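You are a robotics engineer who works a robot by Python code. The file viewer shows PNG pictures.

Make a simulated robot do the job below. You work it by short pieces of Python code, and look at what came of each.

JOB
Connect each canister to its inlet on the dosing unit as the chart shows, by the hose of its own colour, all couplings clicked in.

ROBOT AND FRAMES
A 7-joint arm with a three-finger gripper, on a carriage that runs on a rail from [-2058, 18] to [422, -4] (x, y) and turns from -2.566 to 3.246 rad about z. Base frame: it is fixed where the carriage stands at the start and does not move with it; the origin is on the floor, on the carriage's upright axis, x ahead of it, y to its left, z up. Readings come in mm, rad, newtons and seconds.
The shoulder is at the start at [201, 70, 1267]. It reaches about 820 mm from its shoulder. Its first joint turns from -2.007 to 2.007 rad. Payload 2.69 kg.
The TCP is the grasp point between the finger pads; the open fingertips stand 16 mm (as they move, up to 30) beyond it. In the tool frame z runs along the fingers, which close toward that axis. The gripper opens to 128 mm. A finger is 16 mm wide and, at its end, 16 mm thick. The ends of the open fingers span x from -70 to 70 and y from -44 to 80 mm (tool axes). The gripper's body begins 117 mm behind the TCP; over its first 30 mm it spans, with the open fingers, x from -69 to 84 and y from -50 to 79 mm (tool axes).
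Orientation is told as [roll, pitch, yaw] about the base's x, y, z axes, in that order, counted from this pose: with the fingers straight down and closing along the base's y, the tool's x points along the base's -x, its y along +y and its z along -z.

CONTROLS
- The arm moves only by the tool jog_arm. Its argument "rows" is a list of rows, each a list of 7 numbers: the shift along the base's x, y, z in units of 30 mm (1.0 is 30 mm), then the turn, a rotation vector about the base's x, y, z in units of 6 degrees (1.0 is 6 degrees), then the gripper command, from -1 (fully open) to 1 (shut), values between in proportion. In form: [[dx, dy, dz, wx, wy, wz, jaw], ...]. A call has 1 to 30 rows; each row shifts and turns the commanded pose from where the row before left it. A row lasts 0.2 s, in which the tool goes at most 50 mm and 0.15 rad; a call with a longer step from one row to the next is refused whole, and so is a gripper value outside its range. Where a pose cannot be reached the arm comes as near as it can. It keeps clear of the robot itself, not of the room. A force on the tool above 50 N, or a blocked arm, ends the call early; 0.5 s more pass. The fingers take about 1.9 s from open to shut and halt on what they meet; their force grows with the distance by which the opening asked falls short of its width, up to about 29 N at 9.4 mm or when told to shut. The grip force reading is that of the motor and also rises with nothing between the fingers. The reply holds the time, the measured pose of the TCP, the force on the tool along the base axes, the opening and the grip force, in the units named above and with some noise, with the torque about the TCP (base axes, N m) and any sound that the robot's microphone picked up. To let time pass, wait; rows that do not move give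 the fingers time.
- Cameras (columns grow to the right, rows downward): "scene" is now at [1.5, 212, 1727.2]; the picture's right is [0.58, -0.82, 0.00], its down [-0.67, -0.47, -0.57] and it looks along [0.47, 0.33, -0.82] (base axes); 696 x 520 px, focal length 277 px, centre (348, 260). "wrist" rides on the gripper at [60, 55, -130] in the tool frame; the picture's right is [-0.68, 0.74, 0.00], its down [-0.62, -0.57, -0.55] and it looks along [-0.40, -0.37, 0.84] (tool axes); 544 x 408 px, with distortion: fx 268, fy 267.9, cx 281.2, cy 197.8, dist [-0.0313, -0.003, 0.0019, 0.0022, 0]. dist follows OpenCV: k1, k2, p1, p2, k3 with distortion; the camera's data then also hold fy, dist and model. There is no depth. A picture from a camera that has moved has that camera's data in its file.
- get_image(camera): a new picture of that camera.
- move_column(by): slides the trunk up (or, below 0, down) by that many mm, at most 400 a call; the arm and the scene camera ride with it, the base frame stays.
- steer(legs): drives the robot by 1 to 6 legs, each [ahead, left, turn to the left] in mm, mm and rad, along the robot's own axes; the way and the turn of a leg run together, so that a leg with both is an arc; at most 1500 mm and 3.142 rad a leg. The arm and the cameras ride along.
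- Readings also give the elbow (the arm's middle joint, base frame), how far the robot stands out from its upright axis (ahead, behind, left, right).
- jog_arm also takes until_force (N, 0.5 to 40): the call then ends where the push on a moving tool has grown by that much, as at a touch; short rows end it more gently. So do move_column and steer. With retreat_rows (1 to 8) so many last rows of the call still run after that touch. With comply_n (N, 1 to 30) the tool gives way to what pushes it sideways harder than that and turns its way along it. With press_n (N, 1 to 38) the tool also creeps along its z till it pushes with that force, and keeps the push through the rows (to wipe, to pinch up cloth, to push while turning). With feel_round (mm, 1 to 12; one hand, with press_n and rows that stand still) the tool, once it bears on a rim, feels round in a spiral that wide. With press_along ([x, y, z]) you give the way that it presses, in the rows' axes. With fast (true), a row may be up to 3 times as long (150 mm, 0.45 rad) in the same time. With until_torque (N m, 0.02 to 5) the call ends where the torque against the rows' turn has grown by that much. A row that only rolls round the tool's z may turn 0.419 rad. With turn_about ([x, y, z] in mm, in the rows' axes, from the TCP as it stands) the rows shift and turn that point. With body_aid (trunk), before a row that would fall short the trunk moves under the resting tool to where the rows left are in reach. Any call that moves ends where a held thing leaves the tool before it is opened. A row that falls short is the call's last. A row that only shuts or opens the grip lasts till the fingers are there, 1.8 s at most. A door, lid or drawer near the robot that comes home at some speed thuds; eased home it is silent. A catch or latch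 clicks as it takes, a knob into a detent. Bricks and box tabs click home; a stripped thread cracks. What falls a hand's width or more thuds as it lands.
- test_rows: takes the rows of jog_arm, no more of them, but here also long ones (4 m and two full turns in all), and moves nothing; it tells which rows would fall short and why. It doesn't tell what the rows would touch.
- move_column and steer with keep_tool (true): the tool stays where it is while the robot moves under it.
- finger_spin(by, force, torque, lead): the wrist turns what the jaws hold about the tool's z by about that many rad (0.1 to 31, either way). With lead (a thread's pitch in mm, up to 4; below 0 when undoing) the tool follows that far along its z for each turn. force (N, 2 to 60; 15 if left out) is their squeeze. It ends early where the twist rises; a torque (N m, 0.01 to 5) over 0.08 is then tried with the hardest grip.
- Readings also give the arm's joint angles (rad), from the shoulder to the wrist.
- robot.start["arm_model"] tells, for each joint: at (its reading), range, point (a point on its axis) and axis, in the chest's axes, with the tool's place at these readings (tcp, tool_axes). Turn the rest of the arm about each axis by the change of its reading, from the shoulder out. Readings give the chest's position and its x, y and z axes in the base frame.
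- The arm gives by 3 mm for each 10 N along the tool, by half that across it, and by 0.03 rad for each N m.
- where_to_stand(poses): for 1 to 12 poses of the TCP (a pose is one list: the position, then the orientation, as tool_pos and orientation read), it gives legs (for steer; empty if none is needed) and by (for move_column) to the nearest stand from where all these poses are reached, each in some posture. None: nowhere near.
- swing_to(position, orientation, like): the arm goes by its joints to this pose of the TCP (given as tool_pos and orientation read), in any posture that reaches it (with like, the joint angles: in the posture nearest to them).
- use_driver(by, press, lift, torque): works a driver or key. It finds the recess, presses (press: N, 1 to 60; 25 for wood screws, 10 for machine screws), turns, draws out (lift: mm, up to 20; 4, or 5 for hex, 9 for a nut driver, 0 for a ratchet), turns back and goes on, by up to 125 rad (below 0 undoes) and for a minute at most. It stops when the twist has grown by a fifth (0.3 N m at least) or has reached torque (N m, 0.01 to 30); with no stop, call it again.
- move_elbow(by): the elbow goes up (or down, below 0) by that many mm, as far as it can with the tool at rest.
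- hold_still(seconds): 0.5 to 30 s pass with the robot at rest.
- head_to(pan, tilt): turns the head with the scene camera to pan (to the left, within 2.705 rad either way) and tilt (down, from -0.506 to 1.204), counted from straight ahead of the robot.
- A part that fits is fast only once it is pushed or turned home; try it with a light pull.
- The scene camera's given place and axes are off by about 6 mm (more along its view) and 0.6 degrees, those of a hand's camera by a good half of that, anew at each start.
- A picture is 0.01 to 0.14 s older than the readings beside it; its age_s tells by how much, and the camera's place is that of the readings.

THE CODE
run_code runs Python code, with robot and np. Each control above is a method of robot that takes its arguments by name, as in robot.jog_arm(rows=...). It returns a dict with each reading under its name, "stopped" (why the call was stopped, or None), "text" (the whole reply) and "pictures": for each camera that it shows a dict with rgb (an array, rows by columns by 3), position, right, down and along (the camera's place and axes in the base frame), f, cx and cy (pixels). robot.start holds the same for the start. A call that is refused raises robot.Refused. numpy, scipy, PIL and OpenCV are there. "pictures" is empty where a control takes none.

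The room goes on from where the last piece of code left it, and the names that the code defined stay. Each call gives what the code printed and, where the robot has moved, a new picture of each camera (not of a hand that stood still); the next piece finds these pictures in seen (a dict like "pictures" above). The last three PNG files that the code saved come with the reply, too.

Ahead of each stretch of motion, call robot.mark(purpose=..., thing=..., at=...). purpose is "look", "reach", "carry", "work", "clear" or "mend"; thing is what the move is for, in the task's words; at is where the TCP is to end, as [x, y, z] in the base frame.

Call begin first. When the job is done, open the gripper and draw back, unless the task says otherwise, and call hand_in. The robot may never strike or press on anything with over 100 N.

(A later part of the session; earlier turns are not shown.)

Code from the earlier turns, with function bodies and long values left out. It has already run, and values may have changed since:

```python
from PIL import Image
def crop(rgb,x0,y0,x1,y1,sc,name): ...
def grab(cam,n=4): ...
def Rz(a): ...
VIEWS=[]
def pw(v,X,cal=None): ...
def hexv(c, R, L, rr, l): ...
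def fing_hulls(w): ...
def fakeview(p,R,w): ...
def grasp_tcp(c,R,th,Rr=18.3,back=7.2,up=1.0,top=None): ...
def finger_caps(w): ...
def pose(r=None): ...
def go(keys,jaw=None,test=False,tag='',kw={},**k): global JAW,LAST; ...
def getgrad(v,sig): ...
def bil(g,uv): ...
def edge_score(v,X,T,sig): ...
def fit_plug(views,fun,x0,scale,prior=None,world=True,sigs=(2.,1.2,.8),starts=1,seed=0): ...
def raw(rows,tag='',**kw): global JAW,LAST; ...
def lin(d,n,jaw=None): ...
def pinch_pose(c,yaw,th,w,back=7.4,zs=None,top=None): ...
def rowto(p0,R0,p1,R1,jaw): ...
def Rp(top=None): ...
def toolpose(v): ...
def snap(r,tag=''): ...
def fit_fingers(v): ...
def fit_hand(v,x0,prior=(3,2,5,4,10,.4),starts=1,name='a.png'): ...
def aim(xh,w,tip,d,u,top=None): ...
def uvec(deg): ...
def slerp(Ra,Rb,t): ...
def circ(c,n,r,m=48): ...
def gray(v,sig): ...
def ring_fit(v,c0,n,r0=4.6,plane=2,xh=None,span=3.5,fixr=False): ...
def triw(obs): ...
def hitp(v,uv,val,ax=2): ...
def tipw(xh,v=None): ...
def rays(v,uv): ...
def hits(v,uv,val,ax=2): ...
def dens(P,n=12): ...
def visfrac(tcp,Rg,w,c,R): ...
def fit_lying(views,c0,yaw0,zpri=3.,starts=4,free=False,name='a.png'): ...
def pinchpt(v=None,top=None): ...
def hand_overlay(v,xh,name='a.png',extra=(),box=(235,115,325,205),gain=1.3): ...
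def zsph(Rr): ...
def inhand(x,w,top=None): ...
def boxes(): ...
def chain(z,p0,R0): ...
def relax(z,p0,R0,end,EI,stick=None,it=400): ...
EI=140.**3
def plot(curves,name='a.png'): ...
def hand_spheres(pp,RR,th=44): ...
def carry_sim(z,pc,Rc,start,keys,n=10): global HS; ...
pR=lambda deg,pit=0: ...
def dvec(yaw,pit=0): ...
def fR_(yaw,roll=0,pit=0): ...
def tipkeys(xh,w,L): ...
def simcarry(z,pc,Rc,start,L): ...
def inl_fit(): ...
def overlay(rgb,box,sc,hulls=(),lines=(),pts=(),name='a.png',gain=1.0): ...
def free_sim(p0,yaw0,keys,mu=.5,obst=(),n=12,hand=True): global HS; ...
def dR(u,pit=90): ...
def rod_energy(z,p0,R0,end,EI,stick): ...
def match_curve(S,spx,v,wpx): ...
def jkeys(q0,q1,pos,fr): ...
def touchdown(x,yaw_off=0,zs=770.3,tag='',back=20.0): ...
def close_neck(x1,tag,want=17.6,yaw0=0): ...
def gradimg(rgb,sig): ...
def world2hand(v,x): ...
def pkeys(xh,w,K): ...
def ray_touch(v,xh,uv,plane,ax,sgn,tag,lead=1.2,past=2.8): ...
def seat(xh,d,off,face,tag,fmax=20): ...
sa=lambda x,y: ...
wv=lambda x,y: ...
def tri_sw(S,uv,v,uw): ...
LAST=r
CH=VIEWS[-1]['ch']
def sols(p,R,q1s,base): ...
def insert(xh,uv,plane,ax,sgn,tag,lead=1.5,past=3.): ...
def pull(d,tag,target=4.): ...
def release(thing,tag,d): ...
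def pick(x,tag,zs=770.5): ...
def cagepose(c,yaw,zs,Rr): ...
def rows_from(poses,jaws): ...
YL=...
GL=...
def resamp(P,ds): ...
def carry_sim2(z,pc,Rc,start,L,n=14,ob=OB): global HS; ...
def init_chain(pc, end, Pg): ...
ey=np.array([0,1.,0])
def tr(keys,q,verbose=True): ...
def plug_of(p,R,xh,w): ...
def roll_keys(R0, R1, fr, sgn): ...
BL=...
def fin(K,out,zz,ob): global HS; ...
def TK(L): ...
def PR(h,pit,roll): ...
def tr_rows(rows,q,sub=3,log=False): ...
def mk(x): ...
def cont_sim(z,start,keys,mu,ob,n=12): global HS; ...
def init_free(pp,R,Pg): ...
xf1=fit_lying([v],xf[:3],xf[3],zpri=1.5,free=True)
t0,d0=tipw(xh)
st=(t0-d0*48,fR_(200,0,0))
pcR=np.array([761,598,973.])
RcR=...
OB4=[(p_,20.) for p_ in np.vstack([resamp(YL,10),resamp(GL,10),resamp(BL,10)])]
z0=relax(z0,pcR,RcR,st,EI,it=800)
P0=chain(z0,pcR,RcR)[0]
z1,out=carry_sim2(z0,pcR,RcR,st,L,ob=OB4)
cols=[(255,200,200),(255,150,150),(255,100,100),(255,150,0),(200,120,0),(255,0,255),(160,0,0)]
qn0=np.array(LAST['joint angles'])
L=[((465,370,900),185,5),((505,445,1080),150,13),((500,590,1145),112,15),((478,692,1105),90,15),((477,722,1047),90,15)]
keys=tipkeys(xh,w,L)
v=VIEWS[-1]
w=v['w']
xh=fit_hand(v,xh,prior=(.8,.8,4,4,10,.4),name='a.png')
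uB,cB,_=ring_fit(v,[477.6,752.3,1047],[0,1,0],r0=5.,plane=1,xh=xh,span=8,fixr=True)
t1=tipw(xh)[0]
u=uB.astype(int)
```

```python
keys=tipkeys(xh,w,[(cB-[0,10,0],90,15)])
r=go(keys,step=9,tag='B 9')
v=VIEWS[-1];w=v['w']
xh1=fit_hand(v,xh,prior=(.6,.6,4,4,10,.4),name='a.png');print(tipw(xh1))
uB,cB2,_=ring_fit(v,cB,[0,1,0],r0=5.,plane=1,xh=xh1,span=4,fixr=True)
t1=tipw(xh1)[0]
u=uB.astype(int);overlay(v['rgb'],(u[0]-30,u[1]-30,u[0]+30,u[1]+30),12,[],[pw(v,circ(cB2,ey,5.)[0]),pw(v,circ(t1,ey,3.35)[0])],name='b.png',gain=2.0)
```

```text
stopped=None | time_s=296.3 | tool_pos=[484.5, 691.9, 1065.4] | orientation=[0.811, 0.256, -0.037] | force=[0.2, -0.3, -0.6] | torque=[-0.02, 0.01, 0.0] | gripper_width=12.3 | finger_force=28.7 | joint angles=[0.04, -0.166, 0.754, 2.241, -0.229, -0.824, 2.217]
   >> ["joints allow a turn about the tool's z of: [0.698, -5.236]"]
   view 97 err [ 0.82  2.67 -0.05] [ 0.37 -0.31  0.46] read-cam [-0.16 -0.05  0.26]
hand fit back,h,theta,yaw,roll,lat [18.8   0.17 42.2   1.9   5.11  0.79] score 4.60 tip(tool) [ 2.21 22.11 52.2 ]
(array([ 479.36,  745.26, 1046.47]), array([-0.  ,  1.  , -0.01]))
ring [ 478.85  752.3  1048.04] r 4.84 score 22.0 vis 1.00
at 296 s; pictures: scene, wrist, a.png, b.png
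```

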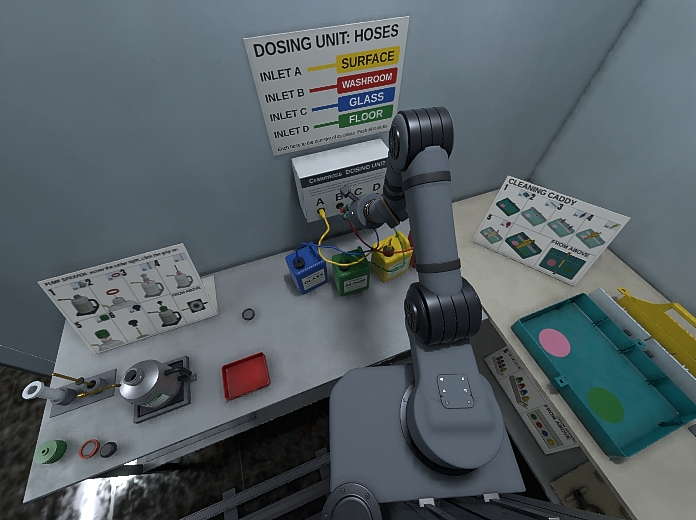

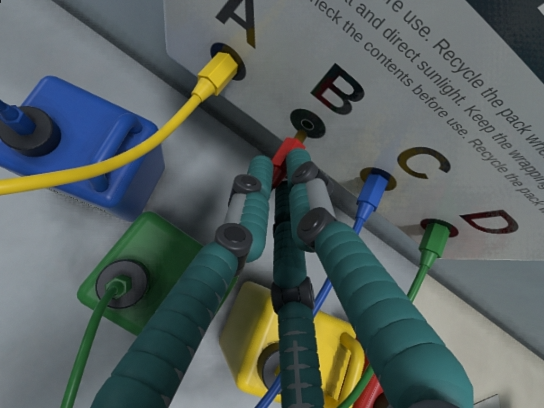

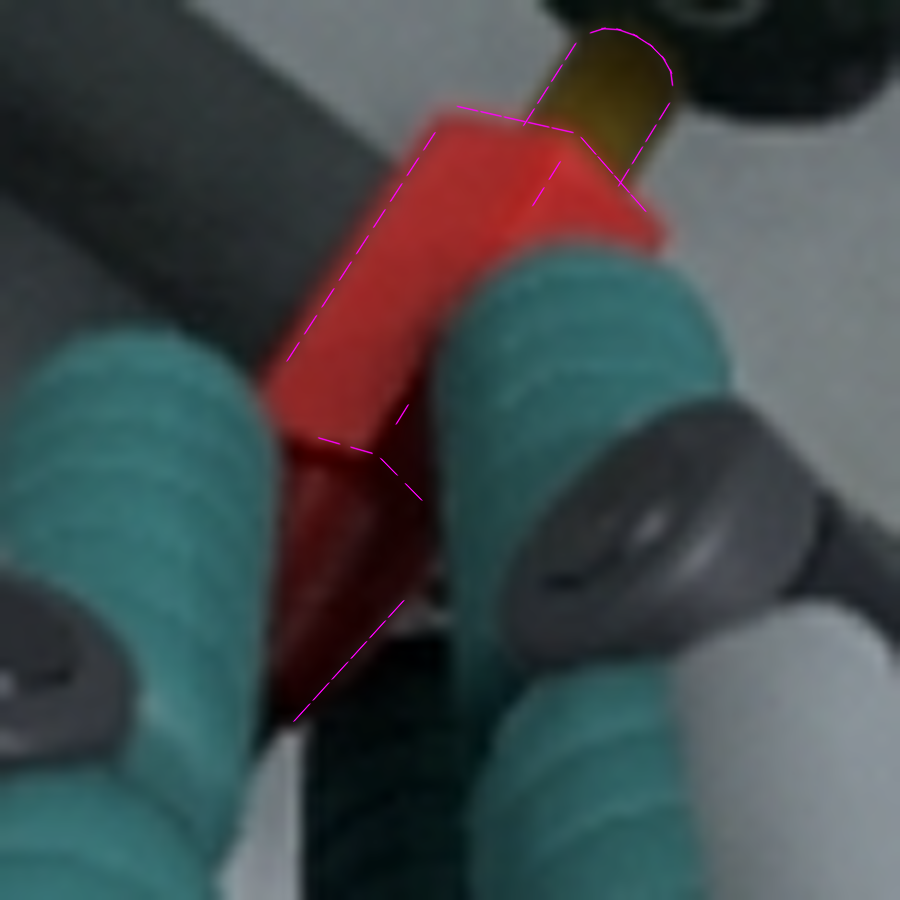

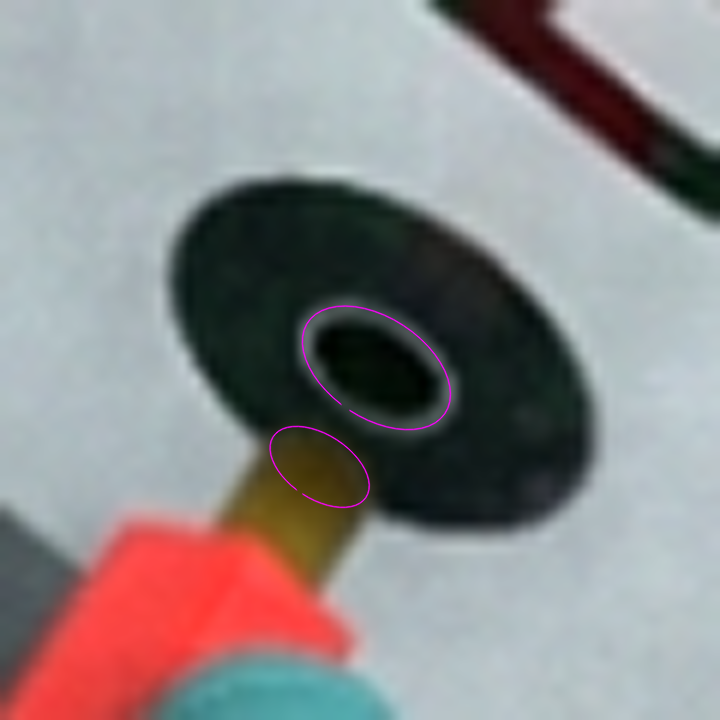

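```python
xh=(xh+xh1)/2
robot.mark(purpose='work',thing='red hose plug into inlet B',at=[float(a) for a in pose()[0]+[0,19,1]])
ok,c3=insert(xh,uB,753.,1,1,'B',lead=1.8,past=2.6)
print(ok,c3)
```

```text
tip [ 479.26  745.16 1046.81] -> [ 478.65  751.2  1049.52] -> [ 479.43  755.6  1043.57]
stopped=stopped in row 16: the force on the tool changed by as much as was asked; the commanded pose now lies on the row's line, as far along as the tool got | time_s=300.1 | tool_pos=[486.1, 700.9, 1064.4] | orientation=[0.813, 0.259, -0.031] | force=[-1.0, -0.6, 1.3] | torque=[0.01, -0.03, 0.02] | gripper_width=12.3 | finger_force=28.7 | joint angles=[0.042, -0.169, 0.77, 2.197, -0.257, -0.796, 2.231]
   >> ["joints allow a turn about the tool's z of: [0.698, -5.236]", "stopped in row 16: the force on the tool changed by as much as was asked; the commanded pose now lies on the row's line, as far along as the tool got"]
   view 98 pose [ 485.    700.72 1063.81]
tip now [ 479.34  753.91 1045.53]
ring [ 479.22  753.91 1044.53] r 5.14 score 15.9 vis 0.54
offset [-0.12  0.   -1.  ]
stopped=stopped in row 9: the force on the tool changed by as much as was asked; the commanded pose now lies on the row's line, as far along as the tool got | time_s=302.4 | tool_pos=[485.2, 705.3, 1063.9] | orientation=[0.805, 0.262, -0.034] | force=[-2.0, -1.1, 1.5] | torque=[0.05, 0.02, 0.1] | gripper_width=12.3 | finger_force=28.7 | joint angles=[0.044, -0.173, 0.775, 2.169, -0.281, -0.766, 2.248]
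   >> ["joints allow a turn about the tool's z of: [0.698, -5.236]", "stopped in row 9: the force on the tool changed by as much as was asked; the commanded pose now lies on the row's line, as far along as the tool got"]
   view 99 pose [ 486.02  705.89 1062.81]
depth 5.1
stopped=None | time_s=305.2 | tool_pos=[484.3, 711.0, 1065.1] | orientation=[0.793, 0.261, -0.042] | force=[-2.8, -18.2, 4.1] | torque=[-0.26, 0.06, 0.2] | gripper_width=12.3 | finger_force=29.0 | joint angles=[0.044, -0.18, 0.785, 2.115, -0.321, -0.7, 2.271]
   >> ["joints allow a turn about the tool's z of: [0.698, -5.411]", 'heard: snap']
   view 100 pose [ 486.45  711.16 1060.85]
depth 10.0
snap True
stopped=None | time_s=306.3 | tool_pos=[484.0, 710.5, 1065.3] | orientation=[0.809, 0.261, -0.041] | force=[-1.0, -0.7, 0.8] | torque=[0.0, 0.01, 0.06] | gripper_width=12.3 | finger_force=28.7 | joint angles=[0.037, -0.175, 0.778, 2.152, -0.271, -0.75, 2.246]
   >> ['mean force: [-1.08, -0.3, 1.2]', "joints allow a turn about the tool's z of: [0.698, -5.236]"]
   view 101 pose [ 484.44  711.05 1063.3 ]
stopped=None | time_s=307.4 | tool_pos=[484.9, 709.8, 1064.3] | orientation=[0.816, 0.261, -0.04] | force=[-0.7, 4.2, 2.1] | torque=[0.15, 0.05, 0.02] | gripper_width=12.3 | finger_force=28.9 | joint angles=[0.037, -0.173, 0.78, 2.161, -0.258, -0.77, 2.241]
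   >> ['mean force: [-1.25, 4.2, 1.79]', "joints allow a turn about the tool's z of: [0.698, -5.236]"]
   view 102 pose [ 484.77  711.57 1064.14]
(array([ 479.6 ,  764.86, 1045.98]), array([ 0.,  1., -0.]))
True [ 479.22  753.91 1044.53]
at 307 s; pictures: scene, wrist, b.png
```

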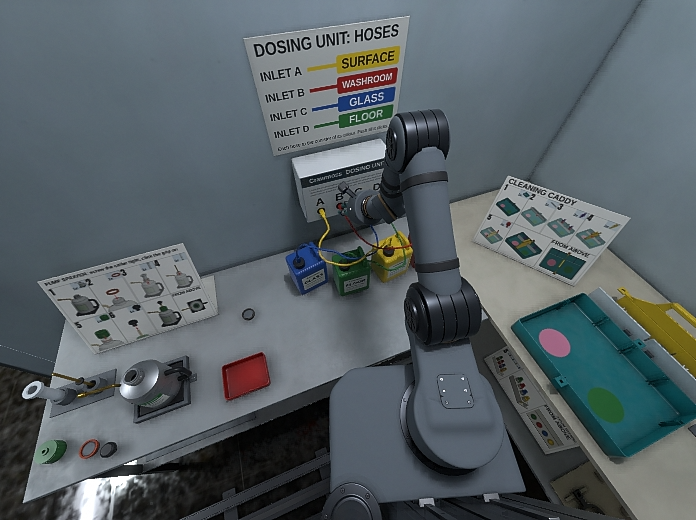

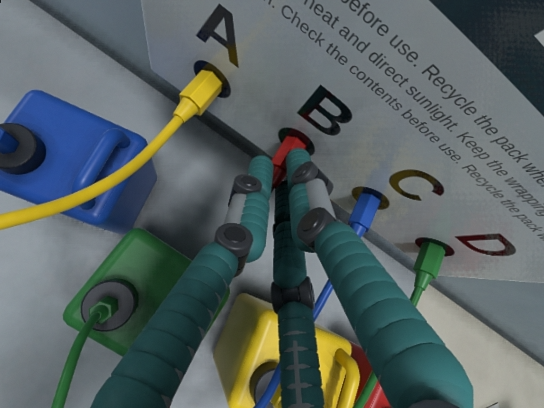

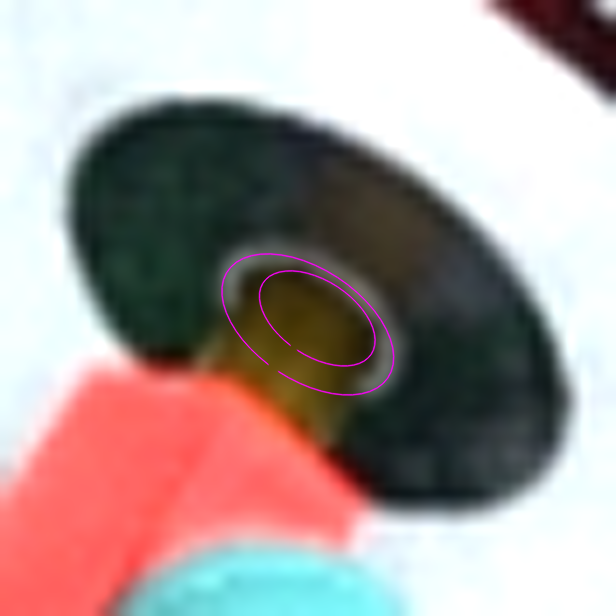

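```python
r=release('red hose plug in inlet B','B',[0,1,0])
p,R=pose();zt=R[:,2]
pE=np.array([600,560,1200.]);RE=Rz(np.radians(22))@R
keys=[(p-zt*60,R),(pE,RE)]
tr(keys,np.array(LAST['joint angles']))
robot.mark(purpose='clear',thing='hoses and dosing unit',at=[float(a) for a in pE])
r=go(keys,jaw=-1,step=24,corner=50,jfrac=(.3,1),tag='end')
```

```text
stopped=None | time_s=309.3 | tool_pos=[487.6, 691.0, 1075.1] | orientation=[0.806, 0.263, -0.041] | force=[0.6, 0.2, -0.8] | torque=[-0.03, -0.01, 0.0] | gripper_width=26.9 | finger_force=0.0 | joint angles=[0.054, -0.176, 0.716, 2.239, -0.271, -0.777, 2.244]
   >> ["joints allow a turn about the tool's z of: [0.698, -5.236]"]
   view 103 pose [ 488.43  693.23 1075.47]
   [ 497.  650. 1116.] [ 0.11 -0.19  0.5   2.42 -0.35 -0.75  2.27] el [ 520.  363. 1523.] wr [ 539.  446. 1303.]
   [ 600.  560. 1200.] [ 0.44 -0.02  0.31  2.25 -1.55 -0.99  2.94] el [ 605.  260. 1551.] wr [ 710.  377. 1375.]
trav 4.1 err 0.043
12 rows; would fall short: row 12 (row 12: joint 7 at its end (1 is at the shoulder); short by 8.0 mm and 0.017 rad; another posture of the arm reaches the last pose; with body_aid the robot looks for a place from which the rows are in reach)
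at 309 s; pictures: scene, wrist
```

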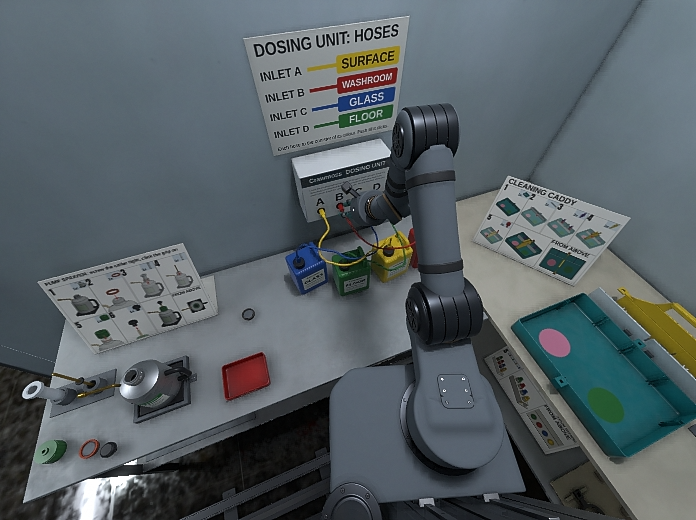

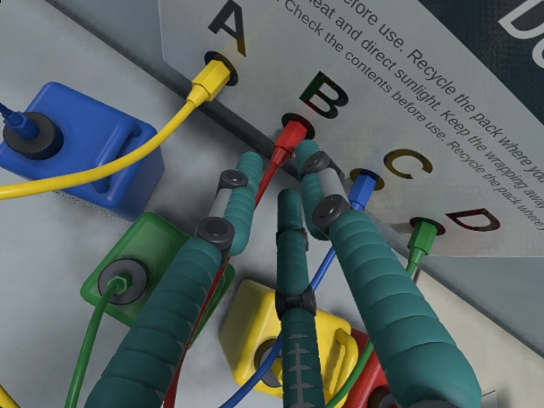

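```python
p,R=pose();zt=R[:,2]
pE=np.array([580,570,1205.]);RE=Rz(np.radians(10))@R@Rz(np.radians(-22))
keys=[(p-zt*60,R),(pE,RE)]
tr(keys,np.array(LAST['joint angles']))
robot.mark(purpose='clear',thing='hoses and dosing unit',at=[float(a) for a in pE])
r=go(keys,jaw=-1,step=22,corner=50,jfrac=(.3,1),tag='end')
```

```text
[ 497.  650. 1116.] [ 0.11 -0.19  0.5   2.42 -0.35 -0.75  2.27] el [ 520.  363. 1523.] wr [ 539.  446. 1303.]
   [ 580.  570. 1205.] [ 0.52 -0.32  0.18  2.36 -1.38 -0.72  2.6 ] el [ 577.  236. 1564.] wr [ 657.  376. 1392.]
trav 3.1 err 0.000
stopped=None | time_s=312.2 | tool_pos=[580.6, 570.4, 1206.0] | orientation=[0.835, -0.023, 0.396] | force=[-1.4, 0.4, -0.5] | torque=[0.0, 0.01, 0.02] | gripper_width=127.5 | finger_force=0.1 | joint angles=[0.518, -0.319, 0.19, 2.358, -1.361, -0.71, 2.578]
   >> ["joints allow a turn about the tool's z of: [0.349, -5.585]"]
   view 104 err [0.13 1.34 0.85] [-0.05 -0.15  0.05] read-cam [ 0.47 -0.94  0.15]
at 312 s; pictures: scene, wrist
```

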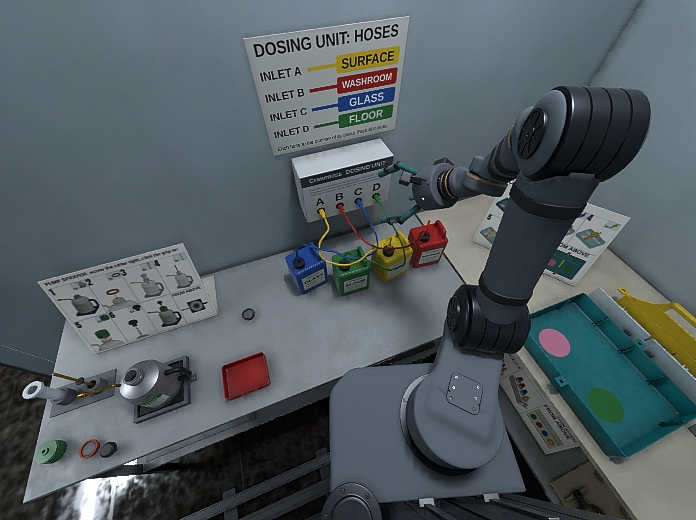

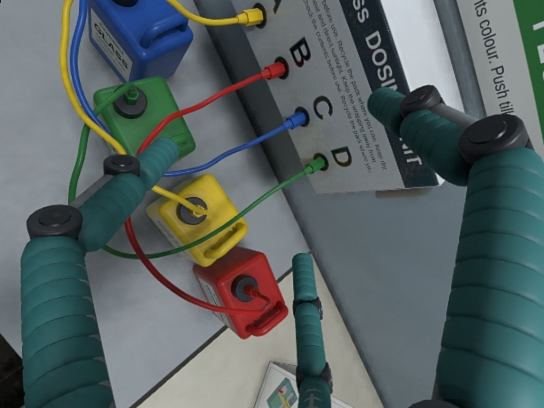

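```python
S=grab('scene',4);W=grab('wrist',4)
crop(S['rgb'],275,175,460,305,6,'a.png')
crop(W['rgb'],60,0,360,345,3.2,'b.png')
ims=[]
for i,box in[(103,(170,35,250,115)),(103,(255,95,335,175)),(103,(325,145,405,225)),(103,(385,200,465,280)),(96,(15,75,95,155)),(96,(110,225,190,305)),(81,(450,225,530,305)),(92,(220,95,300,175))]:
    ims.append(np.array(Image.fromarray(np.clip(VIEWS[i]['rgb'][box[1]:box[3],box[0]:box[2]]*1.4,0,255).astype(np.uint8)).resize((360,360),Image.BICUBIC)))
Image.fromarray(np.vstack([np.hstack(ims[:4]),np.hstack(ims[4:])])).save('c.png')
```

```text
at 312 s; pictures: a.png, b.png, c.png
```

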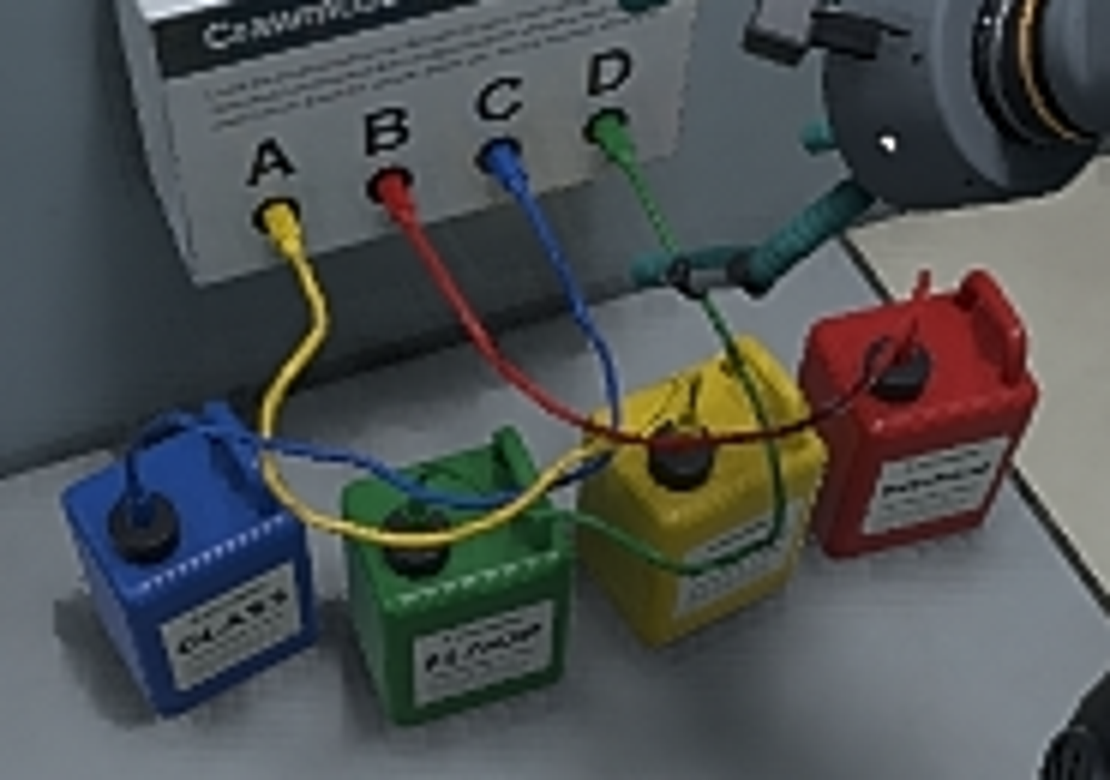

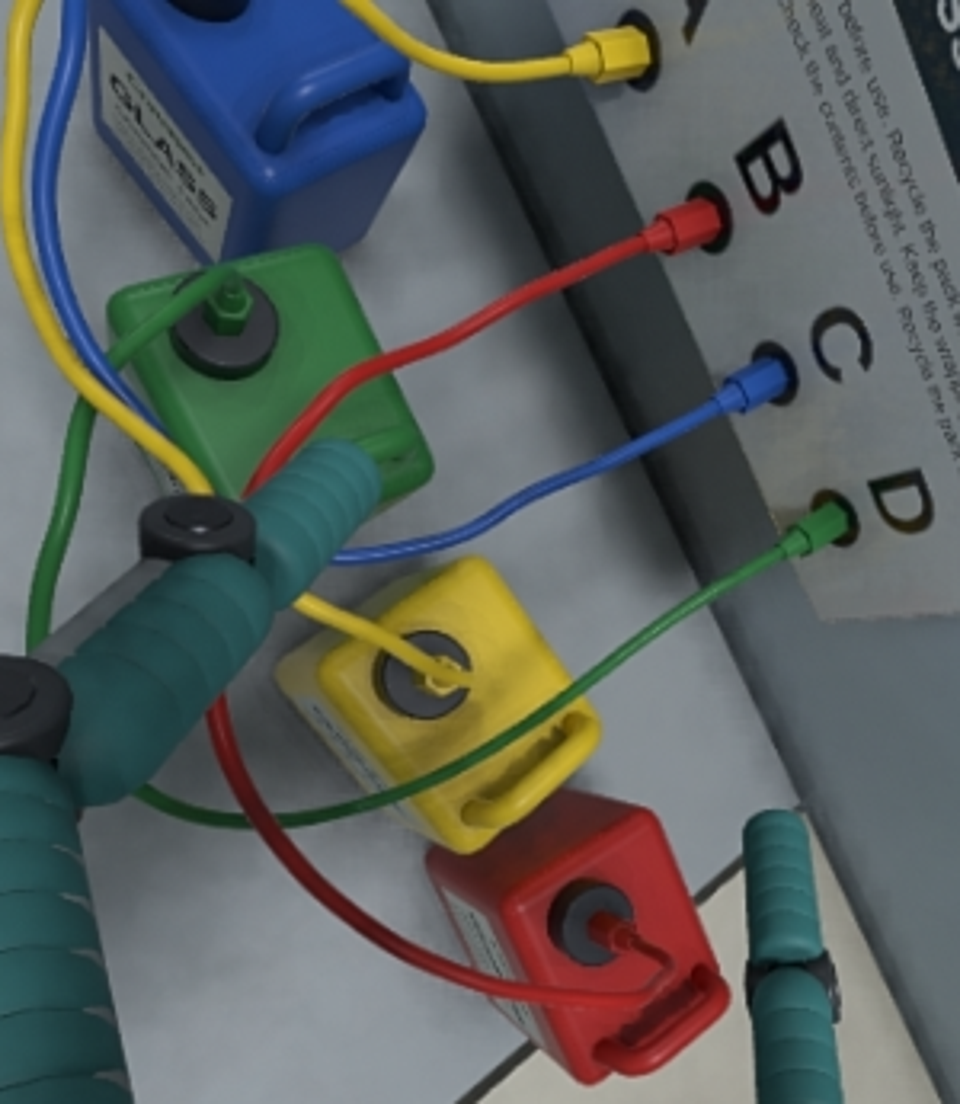

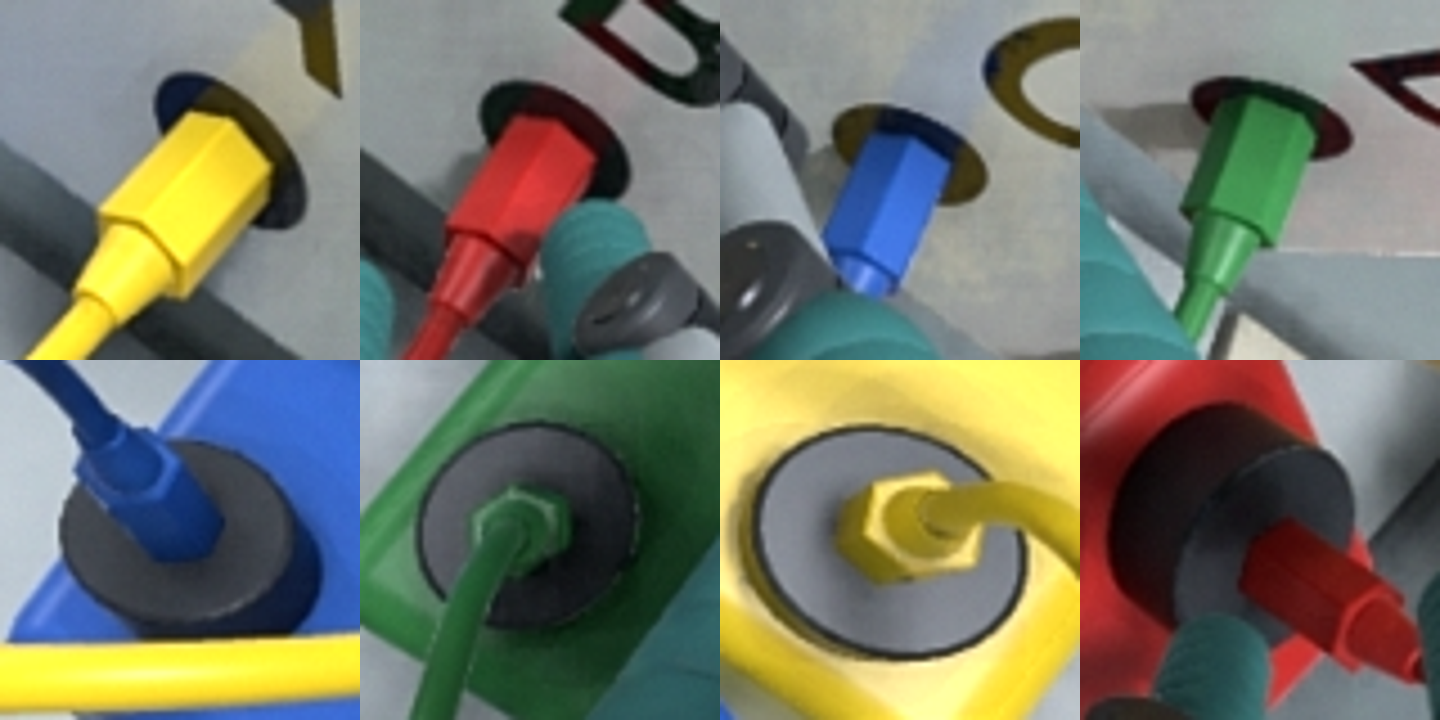

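Request:
hand_in()

```text
Handed in.
```

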